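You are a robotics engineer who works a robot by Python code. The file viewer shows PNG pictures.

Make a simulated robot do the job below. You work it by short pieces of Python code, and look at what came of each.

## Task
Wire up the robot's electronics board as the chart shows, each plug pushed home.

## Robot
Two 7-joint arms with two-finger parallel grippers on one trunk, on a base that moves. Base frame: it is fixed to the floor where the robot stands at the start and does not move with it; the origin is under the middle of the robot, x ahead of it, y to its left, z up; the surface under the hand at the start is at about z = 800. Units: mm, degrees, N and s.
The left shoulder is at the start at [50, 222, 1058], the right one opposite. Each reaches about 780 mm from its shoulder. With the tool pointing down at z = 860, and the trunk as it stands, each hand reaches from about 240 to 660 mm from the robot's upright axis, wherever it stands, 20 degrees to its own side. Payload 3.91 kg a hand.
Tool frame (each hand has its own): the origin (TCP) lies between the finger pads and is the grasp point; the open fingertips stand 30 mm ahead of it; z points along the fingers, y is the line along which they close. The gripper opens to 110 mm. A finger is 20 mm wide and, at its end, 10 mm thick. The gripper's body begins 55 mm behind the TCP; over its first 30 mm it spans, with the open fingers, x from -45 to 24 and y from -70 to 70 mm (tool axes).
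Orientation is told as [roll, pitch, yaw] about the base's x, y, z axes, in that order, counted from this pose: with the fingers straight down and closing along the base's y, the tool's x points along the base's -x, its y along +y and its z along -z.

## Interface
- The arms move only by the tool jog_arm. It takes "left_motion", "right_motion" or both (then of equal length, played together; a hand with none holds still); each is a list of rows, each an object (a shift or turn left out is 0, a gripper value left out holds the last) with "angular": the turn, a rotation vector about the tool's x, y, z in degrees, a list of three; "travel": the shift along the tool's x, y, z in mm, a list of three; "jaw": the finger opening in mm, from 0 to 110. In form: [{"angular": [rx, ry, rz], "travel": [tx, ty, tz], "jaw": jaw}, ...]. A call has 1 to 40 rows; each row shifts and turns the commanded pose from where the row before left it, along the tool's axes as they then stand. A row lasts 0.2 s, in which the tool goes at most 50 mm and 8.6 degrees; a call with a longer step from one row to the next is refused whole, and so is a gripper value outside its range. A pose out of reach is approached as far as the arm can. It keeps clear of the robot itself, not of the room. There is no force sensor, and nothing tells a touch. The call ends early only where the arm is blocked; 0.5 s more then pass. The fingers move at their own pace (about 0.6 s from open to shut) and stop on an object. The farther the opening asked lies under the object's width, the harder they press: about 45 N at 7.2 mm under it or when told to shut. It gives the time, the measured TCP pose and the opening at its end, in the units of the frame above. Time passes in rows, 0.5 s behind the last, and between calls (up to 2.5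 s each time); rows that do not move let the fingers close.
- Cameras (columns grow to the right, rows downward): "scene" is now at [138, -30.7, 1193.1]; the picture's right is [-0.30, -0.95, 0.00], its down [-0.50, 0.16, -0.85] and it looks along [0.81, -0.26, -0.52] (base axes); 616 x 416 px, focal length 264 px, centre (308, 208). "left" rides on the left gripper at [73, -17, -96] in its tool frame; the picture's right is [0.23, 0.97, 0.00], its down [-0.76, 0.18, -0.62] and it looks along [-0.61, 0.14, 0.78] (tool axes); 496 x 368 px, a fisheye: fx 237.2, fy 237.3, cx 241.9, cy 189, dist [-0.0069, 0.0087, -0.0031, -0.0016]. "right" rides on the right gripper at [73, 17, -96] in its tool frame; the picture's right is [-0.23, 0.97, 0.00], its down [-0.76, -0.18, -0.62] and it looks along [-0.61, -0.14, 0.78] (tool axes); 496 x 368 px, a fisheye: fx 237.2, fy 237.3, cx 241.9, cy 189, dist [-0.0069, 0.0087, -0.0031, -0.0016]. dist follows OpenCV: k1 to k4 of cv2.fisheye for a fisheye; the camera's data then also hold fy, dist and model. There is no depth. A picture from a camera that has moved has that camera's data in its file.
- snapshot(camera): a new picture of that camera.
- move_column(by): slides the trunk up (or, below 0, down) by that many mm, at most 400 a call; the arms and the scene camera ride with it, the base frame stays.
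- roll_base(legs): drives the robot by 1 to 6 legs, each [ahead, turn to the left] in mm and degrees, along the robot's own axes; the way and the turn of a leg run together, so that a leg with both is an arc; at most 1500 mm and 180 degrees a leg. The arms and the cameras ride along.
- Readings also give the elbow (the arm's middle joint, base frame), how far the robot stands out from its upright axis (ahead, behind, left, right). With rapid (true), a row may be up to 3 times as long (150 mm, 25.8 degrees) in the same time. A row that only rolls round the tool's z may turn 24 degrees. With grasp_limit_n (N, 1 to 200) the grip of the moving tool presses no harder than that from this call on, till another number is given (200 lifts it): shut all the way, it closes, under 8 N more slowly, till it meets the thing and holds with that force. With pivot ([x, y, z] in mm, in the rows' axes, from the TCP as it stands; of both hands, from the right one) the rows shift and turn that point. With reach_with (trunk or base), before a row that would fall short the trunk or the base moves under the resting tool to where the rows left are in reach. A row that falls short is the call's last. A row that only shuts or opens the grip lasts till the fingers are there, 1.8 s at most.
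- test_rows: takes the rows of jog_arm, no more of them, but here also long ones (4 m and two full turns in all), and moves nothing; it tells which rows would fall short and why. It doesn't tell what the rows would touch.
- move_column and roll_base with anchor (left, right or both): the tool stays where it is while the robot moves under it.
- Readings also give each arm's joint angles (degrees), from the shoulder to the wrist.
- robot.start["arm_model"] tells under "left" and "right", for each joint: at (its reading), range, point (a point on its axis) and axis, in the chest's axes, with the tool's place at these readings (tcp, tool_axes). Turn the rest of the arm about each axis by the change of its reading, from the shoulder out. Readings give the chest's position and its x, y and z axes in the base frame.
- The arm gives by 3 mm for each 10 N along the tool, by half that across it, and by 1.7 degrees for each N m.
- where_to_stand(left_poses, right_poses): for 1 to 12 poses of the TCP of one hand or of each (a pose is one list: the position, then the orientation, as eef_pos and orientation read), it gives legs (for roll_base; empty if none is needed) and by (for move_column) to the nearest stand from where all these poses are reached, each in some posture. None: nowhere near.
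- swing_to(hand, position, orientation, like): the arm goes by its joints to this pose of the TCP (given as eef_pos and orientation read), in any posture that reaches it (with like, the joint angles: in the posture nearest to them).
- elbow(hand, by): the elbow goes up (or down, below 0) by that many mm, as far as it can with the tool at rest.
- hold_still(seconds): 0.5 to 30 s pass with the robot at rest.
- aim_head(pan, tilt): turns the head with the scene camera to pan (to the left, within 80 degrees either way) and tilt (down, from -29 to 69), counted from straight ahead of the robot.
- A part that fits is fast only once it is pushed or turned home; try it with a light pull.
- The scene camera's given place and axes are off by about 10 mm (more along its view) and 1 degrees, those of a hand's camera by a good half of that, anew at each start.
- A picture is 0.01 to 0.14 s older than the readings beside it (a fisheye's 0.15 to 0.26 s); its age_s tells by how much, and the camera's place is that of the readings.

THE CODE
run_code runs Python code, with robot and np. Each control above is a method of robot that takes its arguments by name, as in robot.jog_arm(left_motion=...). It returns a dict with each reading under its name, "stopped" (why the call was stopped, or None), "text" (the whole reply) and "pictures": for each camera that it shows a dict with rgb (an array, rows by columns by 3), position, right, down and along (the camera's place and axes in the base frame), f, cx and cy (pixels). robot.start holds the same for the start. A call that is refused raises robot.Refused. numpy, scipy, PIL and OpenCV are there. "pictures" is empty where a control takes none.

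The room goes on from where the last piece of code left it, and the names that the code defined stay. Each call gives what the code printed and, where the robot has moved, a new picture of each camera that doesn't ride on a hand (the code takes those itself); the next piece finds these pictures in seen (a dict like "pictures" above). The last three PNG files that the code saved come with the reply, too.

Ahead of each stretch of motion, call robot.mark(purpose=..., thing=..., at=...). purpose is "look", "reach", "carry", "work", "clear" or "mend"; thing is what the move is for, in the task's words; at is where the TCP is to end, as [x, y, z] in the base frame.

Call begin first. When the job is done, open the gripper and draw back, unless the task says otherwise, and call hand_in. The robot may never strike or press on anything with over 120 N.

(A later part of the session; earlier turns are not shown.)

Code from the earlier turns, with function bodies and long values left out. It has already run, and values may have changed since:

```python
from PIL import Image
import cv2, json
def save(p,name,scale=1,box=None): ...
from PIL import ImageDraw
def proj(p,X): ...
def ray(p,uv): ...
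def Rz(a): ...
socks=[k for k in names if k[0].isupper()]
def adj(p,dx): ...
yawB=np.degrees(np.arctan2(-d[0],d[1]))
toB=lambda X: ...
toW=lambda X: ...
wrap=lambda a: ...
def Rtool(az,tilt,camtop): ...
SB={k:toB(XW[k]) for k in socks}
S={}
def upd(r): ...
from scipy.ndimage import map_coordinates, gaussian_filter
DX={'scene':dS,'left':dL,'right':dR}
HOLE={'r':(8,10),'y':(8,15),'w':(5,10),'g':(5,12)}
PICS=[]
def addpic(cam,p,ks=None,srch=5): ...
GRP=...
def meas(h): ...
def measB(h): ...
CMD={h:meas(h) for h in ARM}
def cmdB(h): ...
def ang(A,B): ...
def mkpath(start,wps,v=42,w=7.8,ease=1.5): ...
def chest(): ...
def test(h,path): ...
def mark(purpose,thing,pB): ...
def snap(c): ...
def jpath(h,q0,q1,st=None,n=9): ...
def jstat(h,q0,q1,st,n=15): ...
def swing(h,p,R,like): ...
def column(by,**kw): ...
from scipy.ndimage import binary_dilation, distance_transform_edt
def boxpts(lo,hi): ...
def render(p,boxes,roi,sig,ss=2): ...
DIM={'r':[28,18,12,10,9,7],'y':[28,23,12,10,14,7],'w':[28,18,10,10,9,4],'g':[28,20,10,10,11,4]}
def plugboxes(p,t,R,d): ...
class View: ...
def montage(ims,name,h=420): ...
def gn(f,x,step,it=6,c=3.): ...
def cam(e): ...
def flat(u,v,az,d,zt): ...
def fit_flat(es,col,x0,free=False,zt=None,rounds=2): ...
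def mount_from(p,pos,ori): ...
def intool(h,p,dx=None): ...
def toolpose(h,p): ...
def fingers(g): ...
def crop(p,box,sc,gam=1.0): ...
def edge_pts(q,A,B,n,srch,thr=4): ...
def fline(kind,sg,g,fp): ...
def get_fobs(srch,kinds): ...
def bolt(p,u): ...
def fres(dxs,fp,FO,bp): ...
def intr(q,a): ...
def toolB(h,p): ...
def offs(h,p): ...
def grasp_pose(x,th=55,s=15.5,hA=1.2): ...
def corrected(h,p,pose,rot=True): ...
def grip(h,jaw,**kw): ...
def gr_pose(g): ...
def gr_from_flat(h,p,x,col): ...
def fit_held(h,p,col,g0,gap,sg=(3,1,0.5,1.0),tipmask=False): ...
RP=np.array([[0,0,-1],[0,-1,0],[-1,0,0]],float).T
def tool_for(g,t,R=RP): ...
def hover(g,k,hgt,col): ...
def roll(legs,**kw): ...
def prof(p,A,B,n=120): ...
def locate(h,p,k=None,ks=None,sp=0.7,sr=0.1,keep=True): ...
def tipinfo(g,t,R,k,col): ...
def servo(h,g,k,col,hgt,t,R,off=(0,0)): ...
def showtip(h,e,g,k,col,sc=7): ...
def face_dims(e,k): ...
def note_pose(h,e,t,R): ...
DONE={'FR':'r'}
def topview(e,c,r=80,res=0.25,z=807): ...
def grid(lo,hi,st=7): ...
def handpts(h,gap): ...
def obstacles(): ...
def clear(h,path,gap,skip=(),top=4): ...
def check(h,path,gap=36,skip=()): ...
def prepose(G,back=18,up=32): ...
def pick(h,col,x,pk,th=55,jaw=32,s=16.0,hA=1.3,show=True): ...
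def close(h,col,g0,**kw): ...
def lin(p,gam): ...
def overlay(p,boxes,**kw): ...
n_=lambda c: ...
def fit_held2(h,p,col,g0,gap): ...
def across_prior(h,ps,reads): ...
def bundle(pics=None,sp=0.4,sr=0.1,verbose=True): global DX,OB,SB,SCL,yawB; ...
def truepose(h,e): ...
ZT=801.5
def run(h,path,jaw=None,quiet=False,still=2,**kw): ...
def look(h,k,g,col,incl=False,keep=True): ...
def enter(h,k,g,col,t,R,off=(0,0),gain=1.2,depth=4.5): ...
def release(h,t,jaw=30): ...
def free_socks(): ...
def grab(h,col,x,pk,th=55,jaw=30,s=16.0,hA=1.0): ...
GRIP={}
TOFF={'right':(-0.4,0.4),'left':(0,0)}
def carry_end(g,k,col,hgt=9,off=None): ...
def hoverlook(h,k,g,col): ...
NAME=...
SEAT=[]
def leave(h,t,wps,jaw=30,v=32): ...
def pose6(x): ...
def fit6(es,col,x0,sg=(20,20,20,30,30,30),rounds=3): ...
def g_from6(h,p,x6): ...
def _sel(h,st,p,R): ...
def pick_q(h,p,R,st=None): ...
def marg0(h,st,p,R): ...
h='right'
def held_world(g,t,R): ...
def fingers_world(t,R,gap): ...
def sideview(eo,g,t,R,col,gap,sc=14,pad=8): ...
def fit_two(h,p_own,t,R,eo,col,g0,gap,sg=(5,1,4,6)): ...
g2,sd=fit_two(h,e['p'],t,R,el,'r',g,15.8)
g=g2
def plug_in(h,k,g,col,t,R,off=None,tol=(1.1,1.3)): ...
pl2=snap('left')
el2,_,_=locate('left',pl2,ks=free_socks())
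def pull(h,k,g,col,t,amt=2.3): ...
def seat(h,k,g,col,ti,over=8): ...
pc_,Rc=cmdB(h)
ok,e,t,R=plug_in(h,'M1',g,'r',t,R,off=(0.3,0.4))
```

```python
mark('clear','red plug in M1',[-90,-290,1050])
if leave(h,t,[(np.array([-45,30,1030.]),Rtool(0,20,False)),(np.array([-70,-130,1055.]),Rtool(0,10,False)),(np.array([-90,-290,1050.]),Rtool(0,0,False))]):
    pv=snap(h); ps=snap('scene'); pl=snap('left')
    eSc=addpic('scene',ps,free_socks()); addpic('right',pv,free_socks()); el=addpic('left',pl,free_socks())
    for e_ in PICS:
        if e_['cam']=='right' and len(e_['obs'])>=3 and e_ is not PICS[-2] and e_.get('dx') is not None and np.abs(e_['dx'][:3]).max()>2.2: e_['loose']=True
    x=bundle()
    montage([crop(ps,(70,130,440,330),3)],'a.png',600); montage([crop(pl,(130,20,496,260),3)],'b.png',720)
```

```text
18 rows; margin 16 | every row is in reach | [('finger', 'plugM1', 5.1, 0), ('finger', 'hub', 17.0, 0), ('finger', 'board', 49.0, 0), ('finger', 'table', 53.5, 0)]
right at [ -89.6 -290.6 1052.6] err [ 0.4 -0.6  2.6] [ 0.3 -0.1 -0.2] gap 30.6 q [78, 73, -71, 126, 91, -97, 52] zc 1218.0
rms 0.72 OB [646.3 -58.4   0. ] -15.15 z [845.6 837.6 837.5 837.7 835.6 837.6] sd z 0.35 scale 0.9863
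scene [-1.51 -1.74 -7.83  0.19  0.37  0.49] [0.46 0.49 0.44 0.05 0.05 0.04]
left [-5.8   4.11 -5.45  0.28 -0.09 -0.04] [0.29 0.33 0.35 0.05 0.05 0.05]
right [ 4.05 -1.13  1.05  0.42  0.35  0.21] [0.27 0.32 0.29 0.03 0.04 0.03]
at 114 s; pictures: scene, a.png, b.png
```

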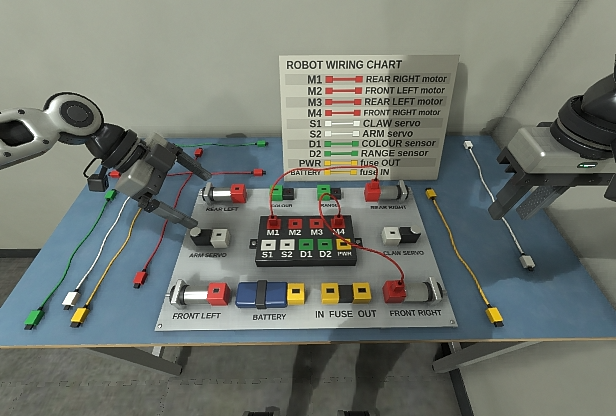

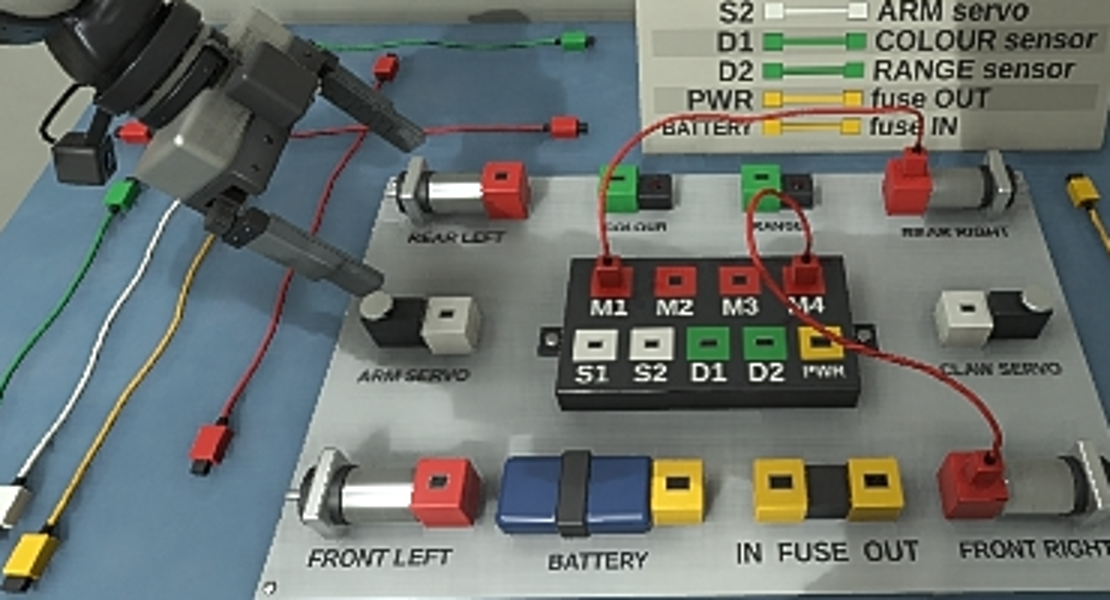

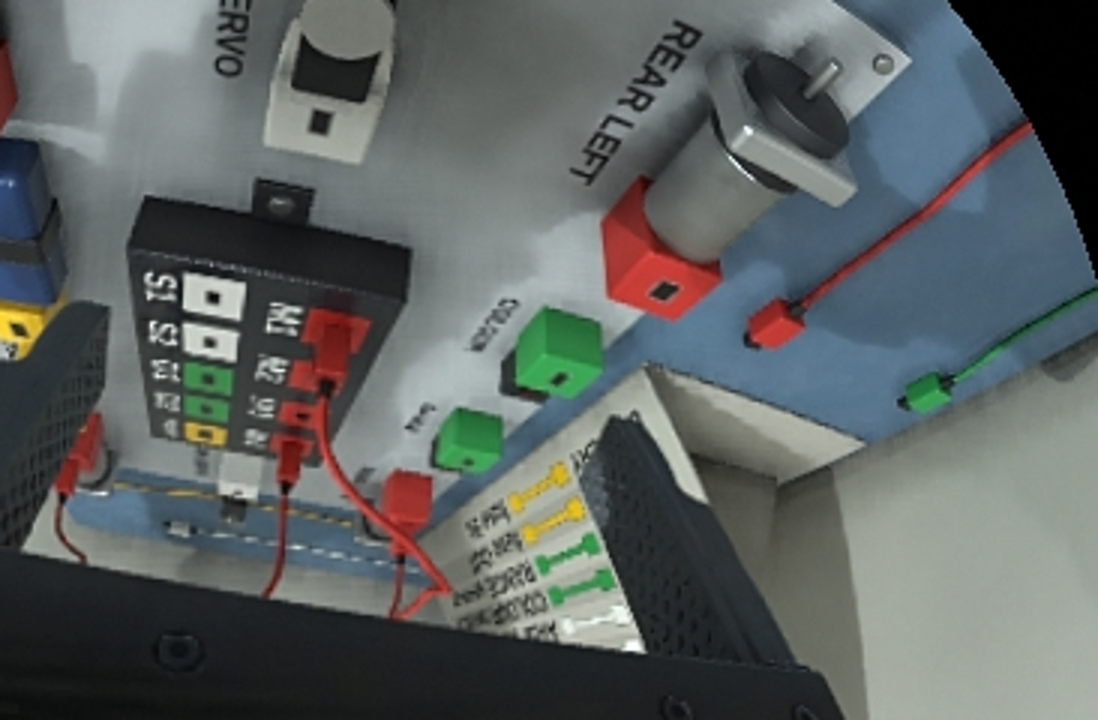

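```python
h='left'
x,sd,rms,im=fit_flat([eSc,PICS[3],PICS[5]],'r',(-97,350,175)); print(x,rms)
G=grasp_pose(x); Pre=prepose(G)
path=mkpath(cmdB(h),[(np.array([-25,300,960.]),Rz(-40)@Rtool(180,5,True)),(Pre[0]+[5,-5,30],Rtool(x[2]-8,45,True)),Pre])
print(clear(h,[G],30))
if check(h,path,40):
    mark('reach','red cable plug for REAR LEFT motor',G[0]); run(h,path,jaw=36); pk=snap(h)
    x,sd,rms,im=fit_flat([dict(cam=h,p=pk)],'r',x,rounds=3); print(x,rms)
    montage([crop(pk,(0,0,496,280),2),im[0]],'a.png',560)
```

```text
[-95.45846465 350.24421923 168.33649288] 3.3492169360563544
[('finger', 'table', 2.2, 0), ('body', 'ARMm', 8.0, 0), ('body', 'board', 17.8, 0), ('body', 'table', 22.3, 0)]
18 rows; margin 12 | every row is in reach | [('body', 'ARMm', 15.3, 17), ('finger', 'table', 34.2, 17), ('finger', 'board', 47.2, 17), ('body', 'board', 49.8, 17)]
left at [-56.3 341.9 858.4] err [ 0.3 -0.3 -1.7] [-0.1  0.1 -0.1] gap 35.4 q [70, 33, -108, 50, 101, -112, 6] zc 1218.3
[-96.94207513 347.17926894 177.01142963] 1.1227899157760322
at 118 s; pictures: scene, a.png
```

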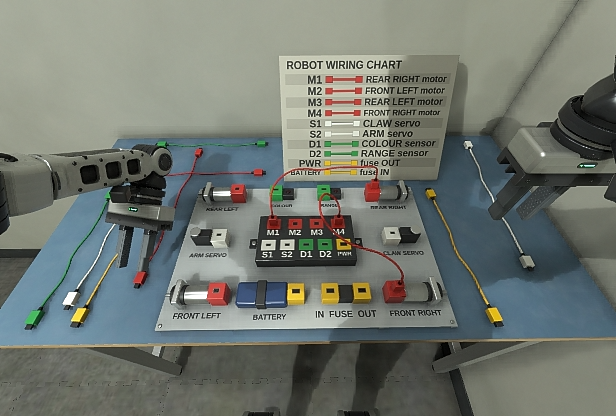

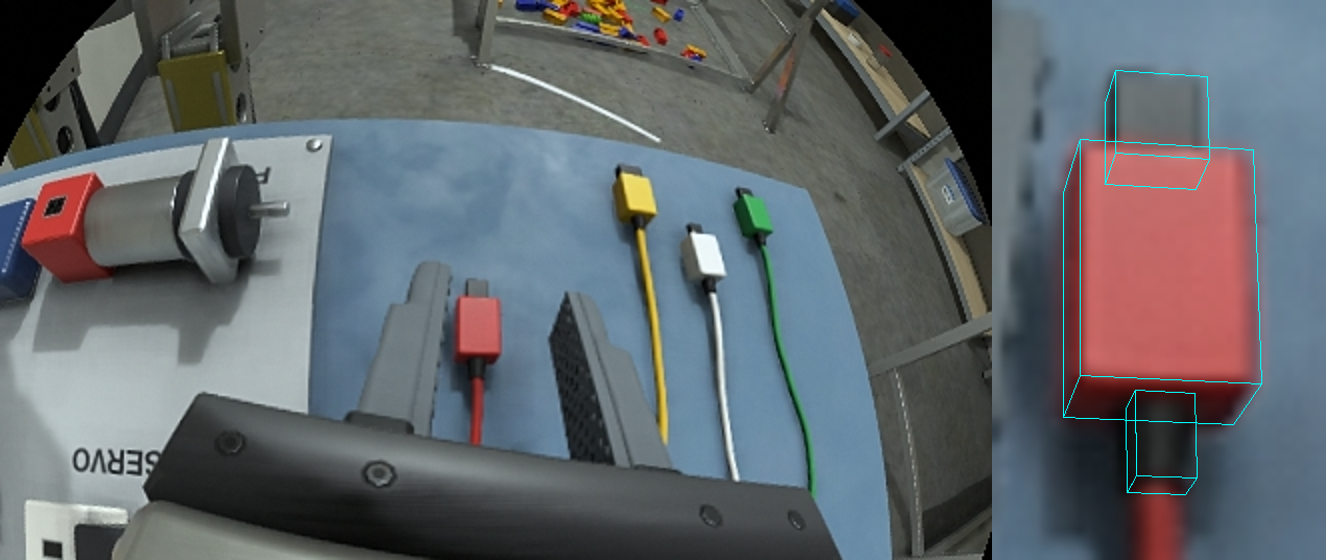

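```python
ePKL=dict(cam='left',p=pk)
g=grab(h,'r',x,pk)
if g is not None:
    import shutil; shutil.copy('a.png','b.png')
    p0,Rr=cmdB(h)
    path=mkpath(cmdB(h),[(p0+[-3,0,50],Rr),(np.array([-40,310,935.]),Rtool(180,25,True)),(np.array([40,225,950.]),Rtool(0,15,False))]+carry_end(g,'RL','r'),v=38)
    if check(h,path,16):
        mark('carry','red plug to REAR LEFT motor',path[-1][0]); run(h,path)
        e,t,R,ti=hoverlook(h,'RL',g,'r'); print(fit_held2(h,e['p'],'r',g,15.8)[0].round(2))
```

```text
every row is in reach [('finger', 'table', 3.3, 3), ('body', 'ARMm', 17.0, 0), ('body', 'board', 18.9, 3)]
left at [-62.2 343.7 829.9] err [-0.1 -0.8  0.6] [-0.2  0.1 -0.1] gap 29.6 q [65, 30, -106, 39, 104, -110, 5] zc 1218.3
before [ 35.31  -0.35 -21.01  55.01  55.01] yaw err 0.3
gap 15.8 None
held [ 35.86  -0.11 -21.68  55.01  55.01]
16 rows; margin 11 | every row is in reach | [('finger', 'table', 17.6, 0), ('finger', 'RLm', 24.0, 15), ('body', 'ARMm', 24.5, 0), ('body', 'board', 33.2, 0)]
left at [105.2 167.9 897.4] err [-1.2 -0.1 -1.9] [0.1 0.1 0.1] gap 15.8 q [75, 40, -101, 98, 39, -59, 77] zc 1213.8
 tip [-0.32 -0.61  7.65] rot [-0.   0.1  0.2] n 2 lag [-0.2 -0.7 -1.3]
  seen ['COL', 'RL']
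[ 35.29   0.05 -21.68  55.01  55.01]
at 123 s; pictures: scene, b.png, a.png
```

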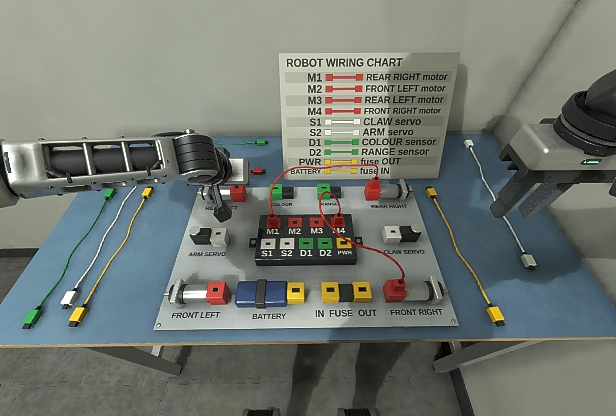

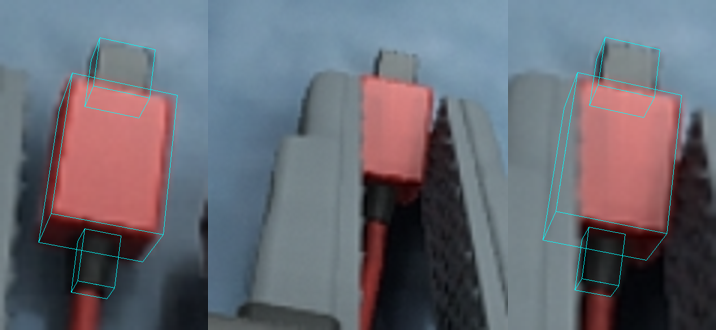

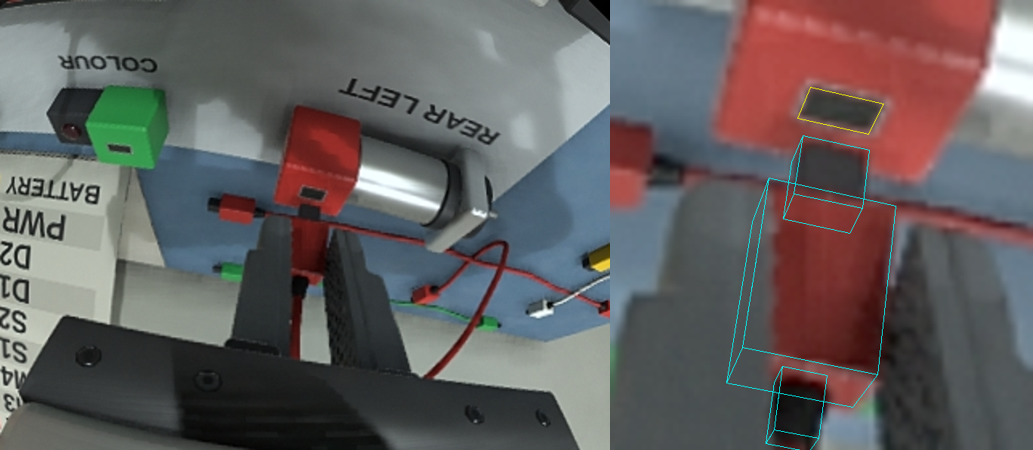

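```python
from scipy.ndimage import minimum_filter
ZB=805.6
def scene_boxes():
    B=[((-54.5,-103,ZB),(54.5,103,SB['M1'][2]-0.6),True)]
    for k in socks:
        u,v,z=SB[k]
        if k not in GRP[5]: B.append(((u-15,v-15,ZB),(u+15,v+15,z-0.5),True))
        if k in DONE: B.append(((u-8,v-10,z),(u+8,v+10,z+34),False))
    for k,(u0,u1,v0,v1,z) in obstacles().items():
        if k in('bat',) or k[-1]=='b' and k!='hub': B.append(((u0,v0,ZB),(u1,v1,z),False))
    for k in('FR','FL','RR','RL','CLAW','ARM'):
        u,v,z=SB[k]; s_=np.sign(v); a,b=sorted([v+17*s_,s_*275]); B.append(((u-19,a,ZB),(u+19,b,847),False))
    for k in('COL','RANGE'): u,v,z=SB[k]; B.append(((u-13,v-44,ZB),(u+13,v-17,830),False))
    B.append(((-143,-88,ZB),(-113,-61,830),False))
    return B
def hp(p,s_):
    a=np.asarray(p['rgb']).astype(np.float32); a=np.log(a+12); f=cv2.GaussianBlur(a,(0,0),s_)-cv2.GaussianBlur(a,(0,0),s_*3.5); return f
def mkref(h,e,g):
    q=cam(e); H,W=q['rgb'].shape[:2]; vv,uu=np.mgrid[0:H,0:W]; uv=np.c_[uu.ravel()+.5,vv.ravel()+.5]
    d=ray(q,uv)@Rz(yawB); o=toB(q['position'])
    tt=(ZB-o[2])/np.minimum(d[:,2],-1e-6); X=o+d*tt[:,None]; good=(np.abs(X[:,0])<186)&(np.abs(X[:,1])<277); tt[~good]=1e4; bad=np.zeros(len(tt),bool); bt=np.full(len(tt),1e4)
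    for lo,hi,gd in scene_boxes():
        with np.errstate(divide='ignore'): a=(np.array(lo)-o)/d; b=(np.array(hi)-o)/d
        t0=np.minimum(a,b).max(1); t1=np.maximum(a,b).min(1); hit=(t0<t1)&(t0>0)
        if gd: tt=np.where(hit&(t0<tt),t0,tt)
        else: bt=np.where(hit&(t0<bt),t0,bt)
    bad=binary_dilation((bt<tt).reshape(H,W),iterations=3)
    D=tt.reshape(H,W); Dm=minimum_filter(D,5); D=np.where(D-Dm>0.08*Dm,Dm,D)
    X=o+d*D.reshape(-1,1)
    m=intool(h,q); lim=(uv-proj(m,gr_pose(g)[0])[0]); 
    ok=(D.ravel()<330)&~bad.ravel()&(np.hypot(uv[:,0]-q['cx'],uv[:,1]-q['cy'])<235)&(uv[:,1]>6)&(uv[:,1]<195)&((lim[:,1]<-30)|(np.abs(lim[:,0])>48))
    f=hp(q,1.0); G=np.hypot(cv2.Sobel(f,cv2.CV_32F,1,0),cv2.Sobel(f,cv2.CV_32F,0,1)).sum(2).ravel()
    i=np.where(ok)[0]; i=i[np.argsort(-G[i])[:2500]]
    return dict(e=e,X=toW(X[i]),uv=uv[i],F={s_:hp(q,s_).reshape(-1,3)[i] for s_ in(2.2,1.0)})
def track(h,ref,p,obs,dx0):
    m=intool(h,p); ks=list(obs); W=toW(np.array([SB[j] for j in ks])) if ks else None; uvo=np.array(list(obs.values())); d=np.array(dx0,float)
    pri=np.array([.8]*3+[.12]*3)
    for s_ in(2.2,1.0):
        F=hp(p,s_); F0=ref['F'][s_]; sc=np.sqrt((F0**2).mean())
        def res(d):
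            uv=proj(adj(p,DX[h]+d),ref['X'])-0.5
            return (np.stack([map_coordinates(F[...,c],[uv[:,1],uv[:,0]],order=1,mode='nearest') for c in range(3)],1)-F0)/sc
        def oth(d): return np.r_[(d-dx0)/pri,((proj(adj(p,DX[h]+d),W)-uvo)/0.2).ravel() if ks else []]
        for it in range(10):
            r=res(d); r2=oth(d); st=np.array([.1]*3+[.03]*3); J=np.stack([(res(d+np.eye(6)[i]*st[i])-r)/st[i] for i in range(6)],-1); J2=np.stack([(oth(d+np.eye(6)[i]*st[i])-r2)/st[i] for i in range(6)],-1)
            w=(1/(1+(r**2).mean(1)/0.35**2)**2)[:,None]*np.ones(3)*0.15; Jf=J.reshape(-1,6); wf=w.ravel()
            dd=-np.linalg.solve(Jf.T@(Jf*wf[:,None])+J2.T@J2,Jf.T@(wf*r.ravel())+J2.T@r2); d+=dd
            if np.abs(dd/st).max()<0.1: break
    return d,float((np.sqrt((r**2).mean(1))<0.45).mean())
# test on M1: hover picture as reference
m1=[e_ for e_ in PICS if e_['cam']=='right' and 'ARM' in e_['obs'] and 'M3' in e_['obs'] and abs(toB(e_['p']['position'])[1]-89)<8 and e_['p']['position'][2]<960]
D_=DONE.pop('M1'); ref=mkref('right',m1[0],g2); DONE['M1']=D_; print(len(m1),len(ref['X']))
for e_ in m1[1:8]:
    d,q_=track('right',ref,e_['p'],{},np.zeros(6)); a=dict(e_); a['dx']=d
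    print(round(q_,2),tipinfo(g2,*truepose('right',a),'M1','r')[0].round(2),tipinfo(g2,*truepose('right',e_),'M1','r')[0].round(2))
```

```text
12 2500
0.89 [-0.53 -2.21  1.78] [-0.55 -2.29  1.84]
0.88 [-0.56 -0.14  1.74] [-0.59 -0.18  1.79]
0.88 [ 0.49  0.23 -2.38] [ 0.41  0.23 -2.23]
0.87 [ 0.59  0.2  -8.65] [ 0.54  0.17 -8.55]
0.88 [ 0.53  0.14 -8.1 ] [ 0.46  0.14 -7.96]
0.88 [ 0.52  0.21 -2.2 ] [ 0.45  0.2  -2.15]
0.9 [ 0.86 -0.88  5.34] [ 0.85 -0.89  5.44]
at 123 s; pictures: none, as the robot has not moved
```

```python
REF={}
def look(h,k,g,col,incl=False,keep=True):
    p=snap(h); e,t,R=locate(h,p,k,ks=[j for j in socks if j not in DONE and (incl or j!=k)],keep=keep); q_=-1
    if incl: REF[h]=(k,mkref(h,e,g))
    elif h in REF and REF[h][0]==k:
        d,q_=track(h,REF[h][1],p,e['obs'],0.5*REF[h][1]['e']['dx']+0.5*e['dx'])
        if q_>0.45: e['dx']=d; t,R=truepose(h,e)
    ti,ro=tipinfo(g,t,R,k,col); print(' tip',ti.round(2),'rot',ro.round(1),'n',len(e['obs']),'trk',round(q_,2),'lag',(t-cmdB(h)[0]).round(1)); return e,t,R,ti
REF[h]=('RL',mkref(h,e,g))
g[0]=35.6; g[1]=0.0
ok,e,t,R=plug_in(h,'RL',g,'r',t,R,off=(-0.2,0))
```

```text
tip [-0.03 -0.21  3.6 ] rot [ 0.   0.1 -0.4] n 2 trk 0.97 lag [ 0.  -0.7  0. ]
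 tip [-0.8  -0.03 -2.19] rot [ 0.1 -0.1 -0.4] n 2 trk 0.94 lag [-0.8 -0.8  2.3]
 tip [-1.01 -0.11 -8.8 ] rot [ 0.  -0.8 -0.4] n 2 trk 0.88 lag [-1.5 -0.8  7.7]
 tip [-0.96 -0.07 -8.8 ] rot [-0.   0.2 -0.5] n 2 trk 0.9 lag [-0.7 -0.7 -1.9]
OK
at 128 s; pictures: scene, a.png
```

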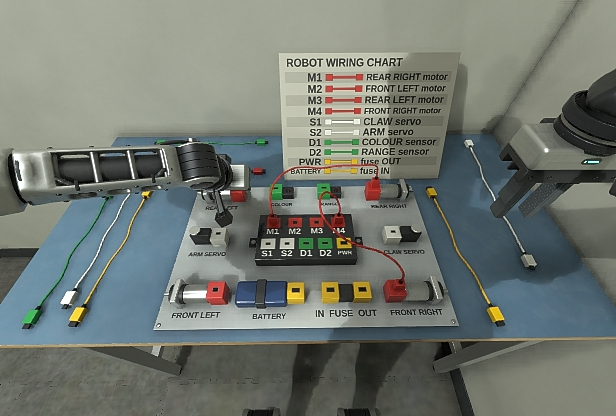

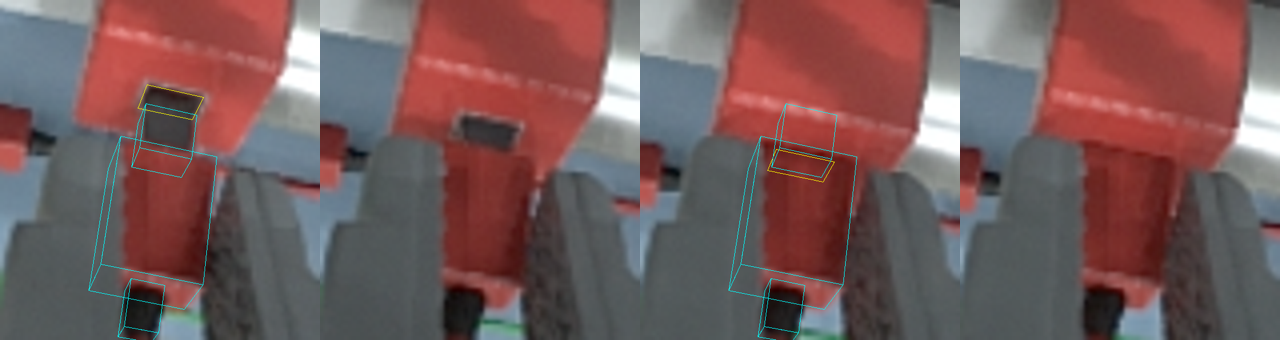

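```python
ZE={'right':800.8,'left':800.7}; TOFF={'right':(0,0.2),'left':(0,-0.1)}
mark('clear','red plug in REAR LEFT motor',[130,300,1020])
if leave(h,t,[(np.array([70,215,1010.]),Rz(-25)@Rtool(0,10,False)),(np.array([120,300,1025.]),Rtool(85,18,True))]):
    pv=snap(h); ps=snap('scene'); ev=dict(cam=h,p=pv); eSc=addpic('scene',ps,free_socks())
    montage([topview(ev,(230,350),200,0.6),topview(eSc,(230,350),200,0.6)],'a.png',660)
```

```text
18 rows; margin 29 | every row is in reach | [('finger', 'plugRL', 6.2, 0), ('finger', 'RLm', 16.2, 0), ('finger', 'RLb', 45.0, 0), ('finger', 'board', 56.2, 0)]
left at [ 120.2  300.1 1025.2] err [0.2 0.1 0.2] [-0.1 -0.1 -0.2] gap 30.7 q [96, 37, -102, 72, 81, -92, -61] zc 1212.9
at 133 s; pictures: scene, a.png
```

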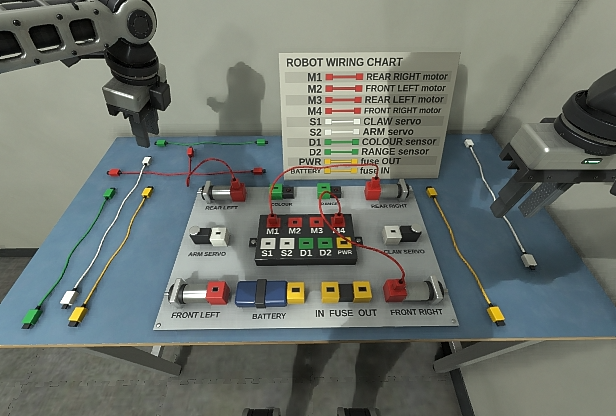

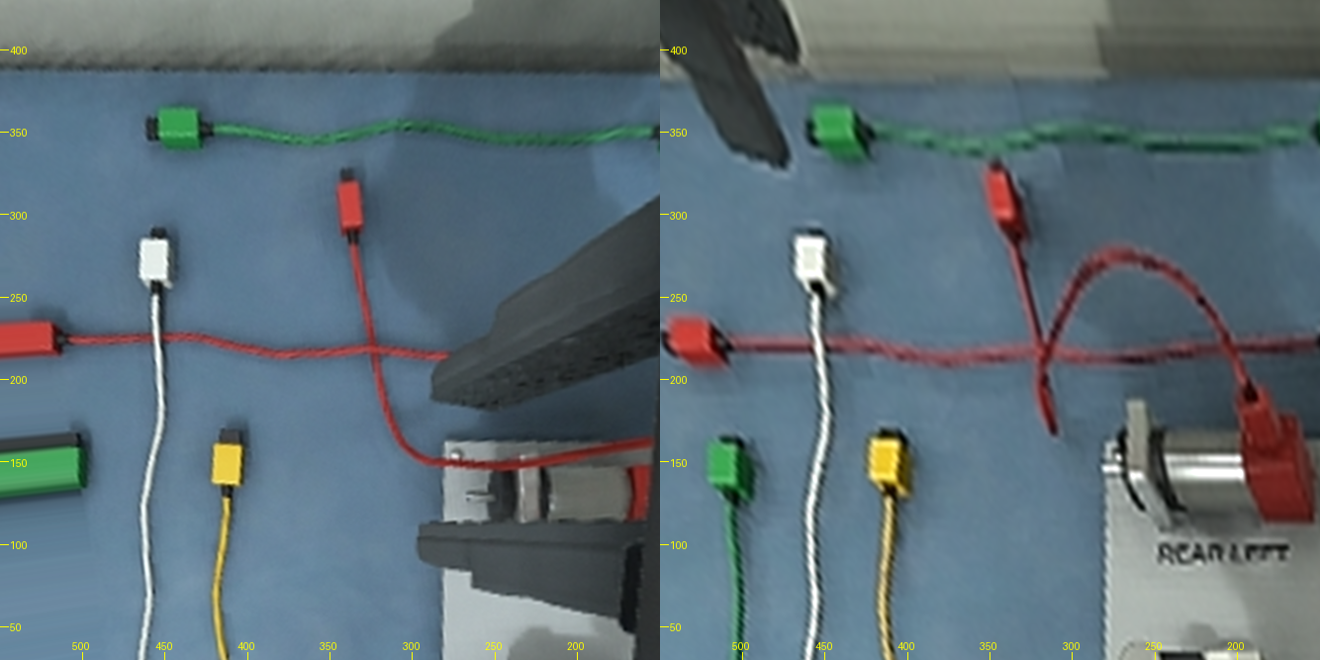

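```python
for c_ in 'rywg':
    L_,W_,T_,l_,w_,t_=DIM[c_]=[23,16.3,12,8.8]+{'r':[8.9,7],'y':[13.4,7],'w':[8.9,4],'g':[11,4]}[c_]
    DIM[c_+'s']=[L_,T_,W_,l_,t_,w_]; HOLE[c_+'s']=HOLE[c_]
RP0=RP.copy()
def set_lean(az):
    global RP; RP=Rz(az)@RP0
def tool_for(g,t,R=None):
    tg,Rg=gr_pose(g); Rt=(RP if R is None else R)@Rg.T; return np.array(t,float)-Rt@tg,Rt
def across_prior(h,ps,reads,col='r'):
    z=np.mean([toolB(h,p)[0][2] for p in ps]+list(reads)); return ZE[h]+DIM[col][2]/2-z
x6,sd,ims=fit6([ev,eSc],'rs',[320,339,ZT+8.1,5,0,0]); print(x6.round(1))
x=np.array([x6[0],x6[1],x6[3]]); G=grasp_pose(x); Pre=prepose(G); c=chest()
print([(z,marg0(h,(c[0],c[1],c[2],z),*G)) for z in(1060,1090,1120,1150)],clear(h,[G],30))
path=mkpath(cmdB(h),[(Pre[0]+[-15,0,135],Rtool(x[2]+15,48,True)),(Pre[0]+[0,0,110],Pre[1])])
if check(h,path,34):
    mark('reach','free red plug for M3',G[0]); run(h,path,jaw=34,still=0)
    column(-110); r=upd(robot.hold_still(seconds=0.5)); CMD[h]=meas(h); CMD['right']=meas('right')
    pk=snap(h); ek=dict(cam=h,p=pk)
    x6,sd,ims=fit6([ek,ev],'rs',x6); print(x6.round(1))
    montage([crop(pk,(170,90,320,240),3)]+ims,'a.png',420)
```

```text
[314.4 340.4 808.    9.4  11.6   6.6]
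[(1060, 37), (1090, 34), (1120, 29), (1150, 22)] [('finger', 'table', 2.2, 0), ('body', 'RLb', 20.4, 0), ('body', 'table', 22.3, 0), ('body', 'RLm', 24.2, 0)]
13 rows; margin 30 | every row is in reach | [('finger', 'back', 90.5, 12), ('body', 'RLb', 128.5, 12), ('body', 'back', 135.8, 8), ('body', 'RLm', 136.6, 12)]
left at [272.9 333.1 970.1] err [-2.3 -0.8  0. ] [ 0.  -0.1  0. ] gap 33.7 q [87, 37, -113, 60, 42, -29, -106] zc 1211.5
column None [226.7, 54.0, 1101.3] [-345.0, 138.0]
[317.4 340.3 805.8   9.  -15.9   4.7]
at 139 s; pictures: scene, a.png
```

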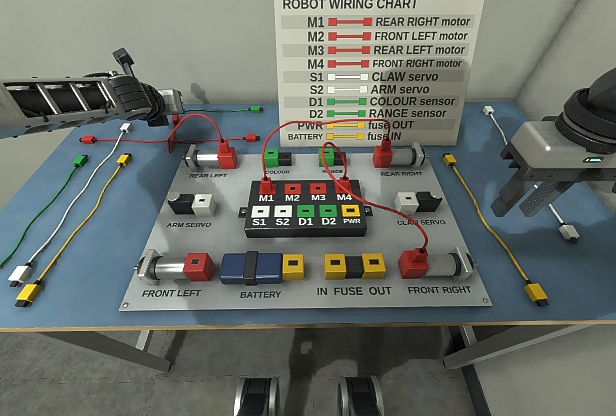

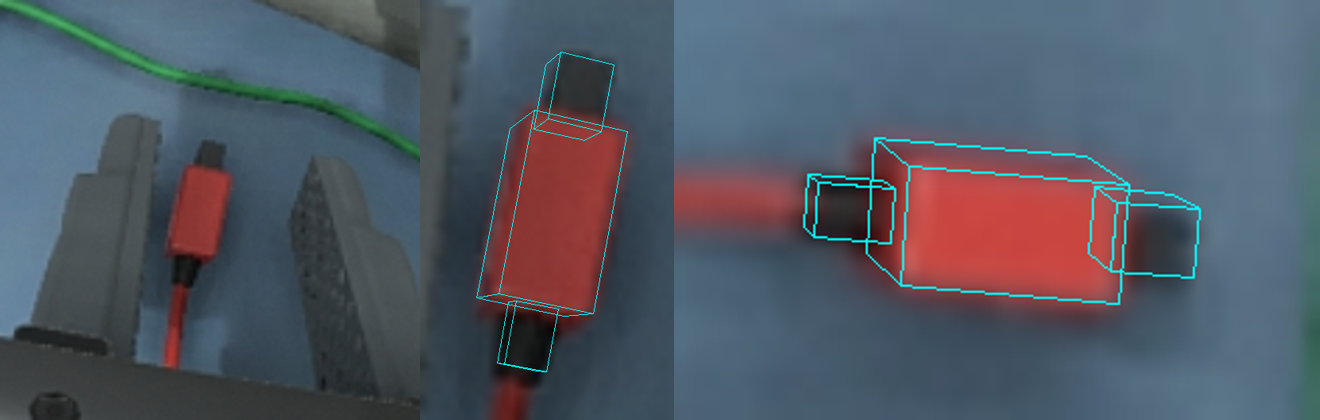

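```python
x,sd,rms,im=fit_flat([ek],'rs',[x6[0],x6[1],x6[3]],rounds=3); print(x,rms)
x_,sd,rms,im_=fit_flat([ev],'rs',x,rounds=3); print(x_,rms)
montage(im+im_,'b.png',330)
def grab(h,col,x,pk,th=55,jaw=30,s=16.0,hA=1.0):
    G=grasp_pose(x,th,s,hA); Gc=corrected(h,pk,G)
    path=mkpath(cmdB(h),[(Gc[0]+[0,0,14],Gc[1]),Gc],v=20)
    t_=test(h,path); c=clear(h,path,jaw,top=3); print(t_[:200],c)
    if not t_.startswith('every') or c[0][2]<-1: return None
    run(h,path,jaw=jaw); pg=snap(h); z1=measB(h)[0][2]
    xf,sd,rms,im0=fit_flat([dict(cam=h,p=pg)],col,x); g0=gr_from_flat(h,pg,xf,col)
    t,R=toolB(h,pg); g0[1]=(R.T@(np.r_[xf[:2],ZT+6]-t))[1]; print('before',g0.round(2),'yaw err',round(wrap(xf[2]-x[2]),1))
    if abs(g0[1])>4 or not s+15<g0[0]<s+23:
        montage([crop(pg,(170,90,320,240),3),im0[0]],'a.png',450); return None
    grip(h,0); pc=snap(h); g0[2]=across_prior(h,[pg,pc],[z1,measB(h)[0][2]],col); g0[1]=0.2
    g,im=fit_held2(h,pc,col,g0,S[h+'_finger_gap']); print('held',g.round(2))
    montage([im0[0],crop(pc,(190,110,290,220),4),im],'a.png',330)
    GRIP[h]=dict(g=g,col=col,pc=pc,pg=pg); return g
g=grab(h,'rs',x,pk,jaw=28,s=17,hA=2.0)
```

```text
[313.61346598 340.21142631   7.49049861] 1.2068024470790988
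[312.45935124 339.07002075   6.75081837] 1.523140582376054
every row is in reach [('finger', 'table', 3.4, 3), ('body', 'RLb', 15.4, 3), ('body', 'RLm', 20.3, 3)]
left at [277.4 334.7 827.8] err [ 0.2 -1.3 -1.4] [-0.  -0.2  0.1] gap 27.7 q [82, 35, -114, 53, 40, -23, -105] zc 1101.3
before [ 35.17  -0.85 -17.46  55.23  55.23] yaw err 0.1
gap 11.7 None
held [ 36.13   0.64 -18.63  55.23  55.23]
at 141 s; pictures: scene, b.png, a.png
```

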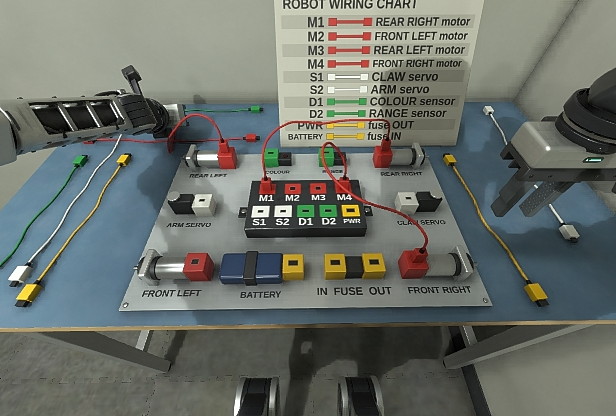

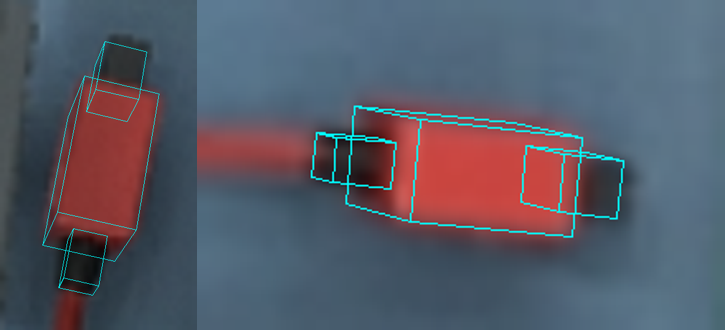

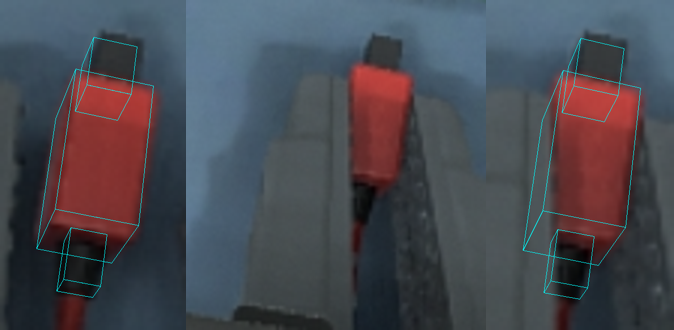

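```python
def cmask(p,col):
    a=np.asarray(p['rgb']).astype(float)+6; r_,g_,b_=a[...,0],a[...,1],a[...,2]
    m={'r':(r_>1.3*g_)&(r_>1.25*b_)&(g_<1.35*b_),'g':(g_>1.22*r_)&(g_>1.12*b_),'y':(r_>1.45*b_)&(g_>1.3*b_),'w':(a.min(2)>165)}[col]
    return cv2.dilate(m.astype(np.uint8),np.ones((3,3),np.uint8))
def carve(es,col,box=((-190,220),(-260,260),(868,1010)),st=3,miss=0):
    X=np.stack(np.meshgrid(*[np.arange(a,b,st) for a,b in box],indexing='ij'),-1).reshape(-1,3).astype(float); bad=np.zeros(len(X),int)
    for e_ in es:
        q=cam(e_); m=cmask(q,col); uv=proj(q,toW(X)).astype(int); H,W=m.shape; ins=(uv[:,0]>=0)&(uv[:,0]<W)&(uv[:,1]>=0)&(uv[:,1]<H)
        hit=np.zeros(len(X),bool); hit[ins]=m[uv[ins,1],uv[ins,0]]>0; bad+=~hit; k=bad<=miss; X=X[k]; bad=bad[k]
    return X
def plot3(Xs,name):
    im=Image.new('RGB',(1040,470),'white'); d=ImageDraw.Draw(im)
    for k in socks: u,v,z=SB[k]; d.rectangle([300-v-5,250-u-4,300-v+5,250-u+4],outline='gray'); d.text((300-v-10,250-u+5),k,fill='black')
    for z in(850,900,950,1000): d.line([(600,470-(z-800)*2),(1040,470-(z-800)*2)],fill='lightgray'); d.text((600,470-(z-800)*2),str(z),fill='black')
    for u in range(-150,201,50): d.text((820+u,455),str(u),fill='black')
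    for X in Xs:
        for u,v,z in X:
            c=int(np.clip((z-860)/110,0,1)*255); d.point([(300-v,250-u),(301-v,250-u),(300-v,251-u)],fill=(c,0,255-c)); d.point([(820+u,470-(z-800)*2),(821+u,470-(z-800)*2)],fill=(int(np.clip(128+v*.7,0,255)),0,int(np.clip(128-v*.7,0,255))))
    im.save(name)
eR=dict(cam='right',p=snap('right')); eS1=dict(cam='scene',p=snap('scene'))
eRp=[e_ for e_ in PICS if e_['cam']=='right'][-1]
X=carve([eS1,eSc,eRp,eR],'r',miss=0); print(len(X)); plot3([X],'a.png'); save(eR['p'],'b.png',1.5)
```

```text
3722
at 141 s; pictures: a.png, b.png
```

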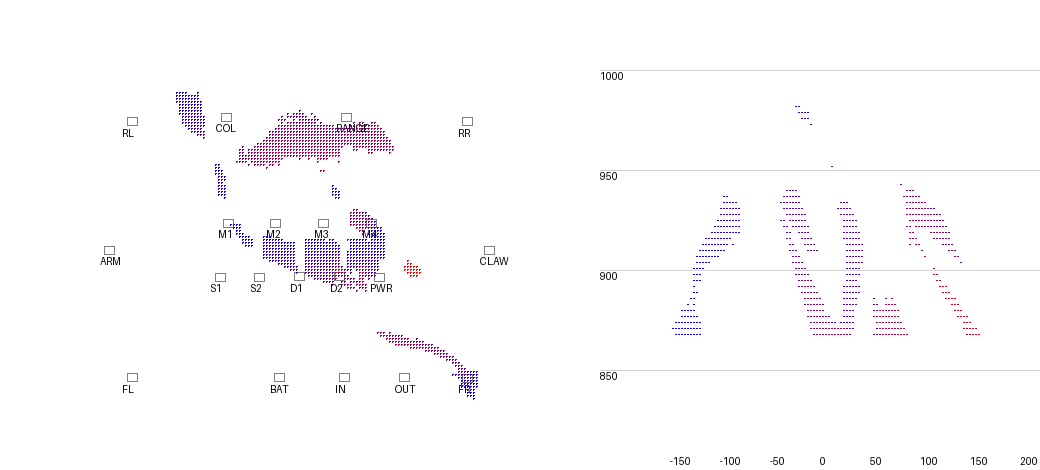

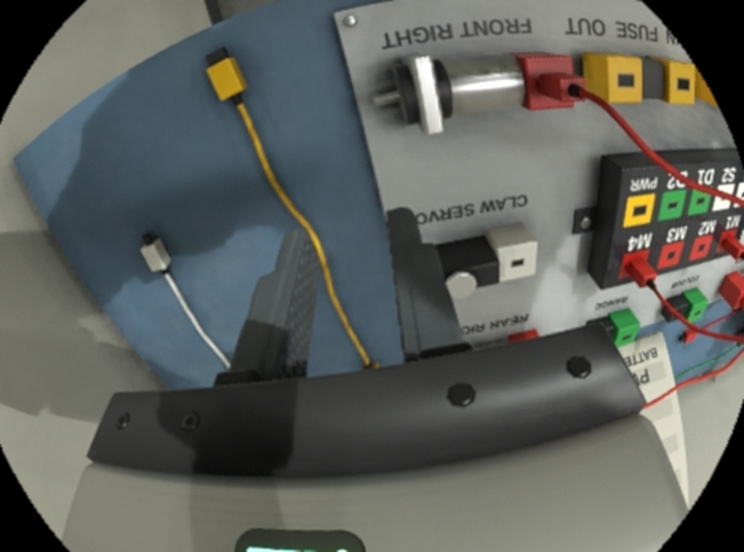

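```python
set_lean(-90); col='rs'
def carry_end(g,k,col,hgt=9,off=None):
    off=np.array(TOFF[h] if off is None else off)
    Hv=tool_for(g,SB[k]+[off[0],off[1],hgt+DIM[col][3]]); return [(Hv[0]+[0,0,18],Hv[1]),(Hv[0]+[0,0,8],Hv[1]),Hv]
Hv=carry_end(g,'M3',col,off=(0,0))
mark('carry','red plug to M3',Hv[-1][0])
column(100)
path=mkpath(cmdB(h),[(np.array([160,310,985.]),Rtool(35,32,True)),(np.array([50,210,1010.]),Rz(-105)@Rtool(0,0,False)),(np.array([25,70,1015.]),Rtool(-90,28,False)),(np.array([27,15,975.]),Rtool(-90,35,False))]+Hv,v=38)
if check(h,path,12):
    run(h,path)
    e,t,R,ti=hoverlook(h,'M3',g,col); print(fit_held2(h,e['p'],col,g,11.7)[0].round(2))
    ps=snap('scene'); eS1=addpic('scene',ps,free_socks()); montage(sideview(eS1,g,t,R,col,11.7),'b.png',500)
```

```text
column None [226.9, 53.5, 1200.4] [-445.0, 38.0]
21 rows; margin 35 | every row is in reach | [('finger', 'hub', 24.2, 20), ('finger', 'plugM4', 33.6, 20), ('finger', 'board', 56.2, 20), ('body', 'plugM1', 58.3, 20)]
left at [ 26.1  -3.6 895. ] err [-0.2  1.7  3.5] [ 0.1  0.3 -0.1] gap 11.7 q [75, 28, -97, 87, 99, -46, -40] zc 1204.9
 tip [-0.6   1.96 12.71] rot [-0.1  0.4 -0.2] n 10 trk -1 lag [-0.2  2.   3.7]
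  seen ['OUT', 'IN', 'BAT', 'CLAW', 'PWR', 'D2', 'D1', 'S2', 'M3', 'COL']
[ 36.96   0.22 -18.63  55.23  55.23]
at 149 s; pictures: scene, a.png, b.png
```

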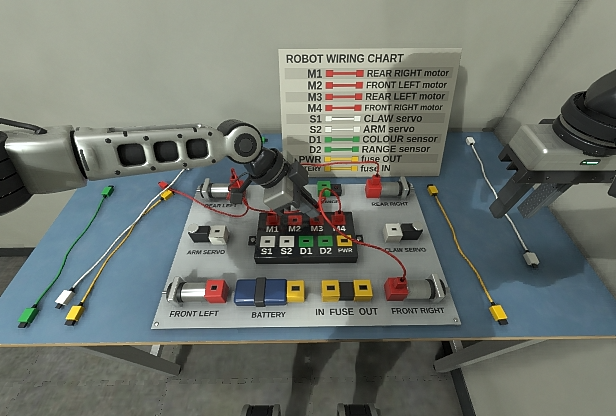

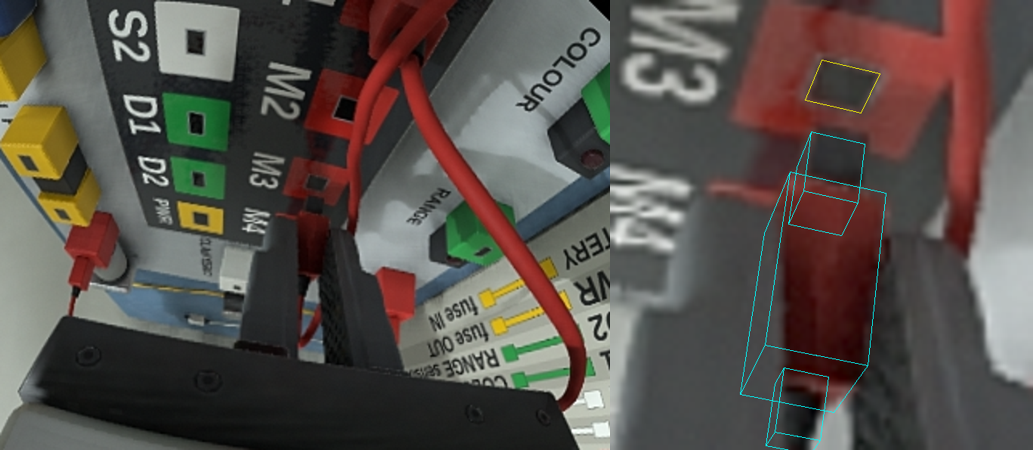

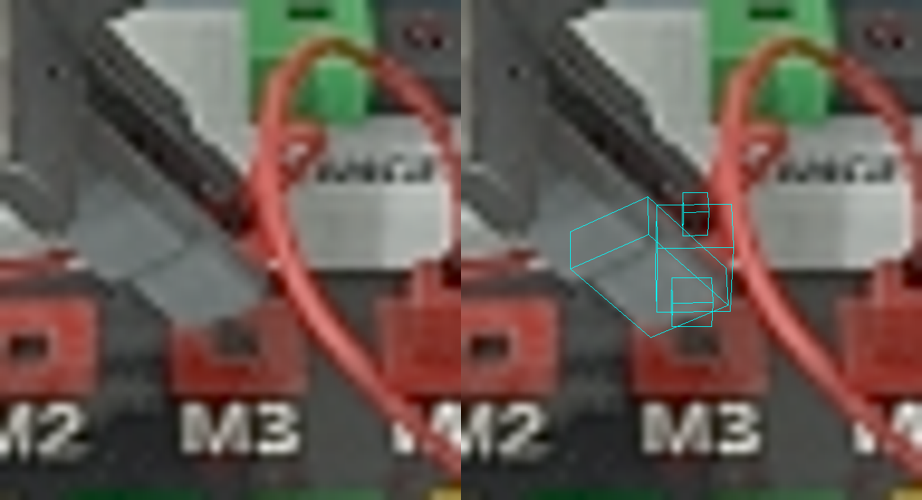

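```python
montage([crop(ps,(130,130,400,270),6)],'a.png',840); save(e['p'],'b.png',2.4); 
```

```text
at 149 s; pictures: a.png, b.png
```

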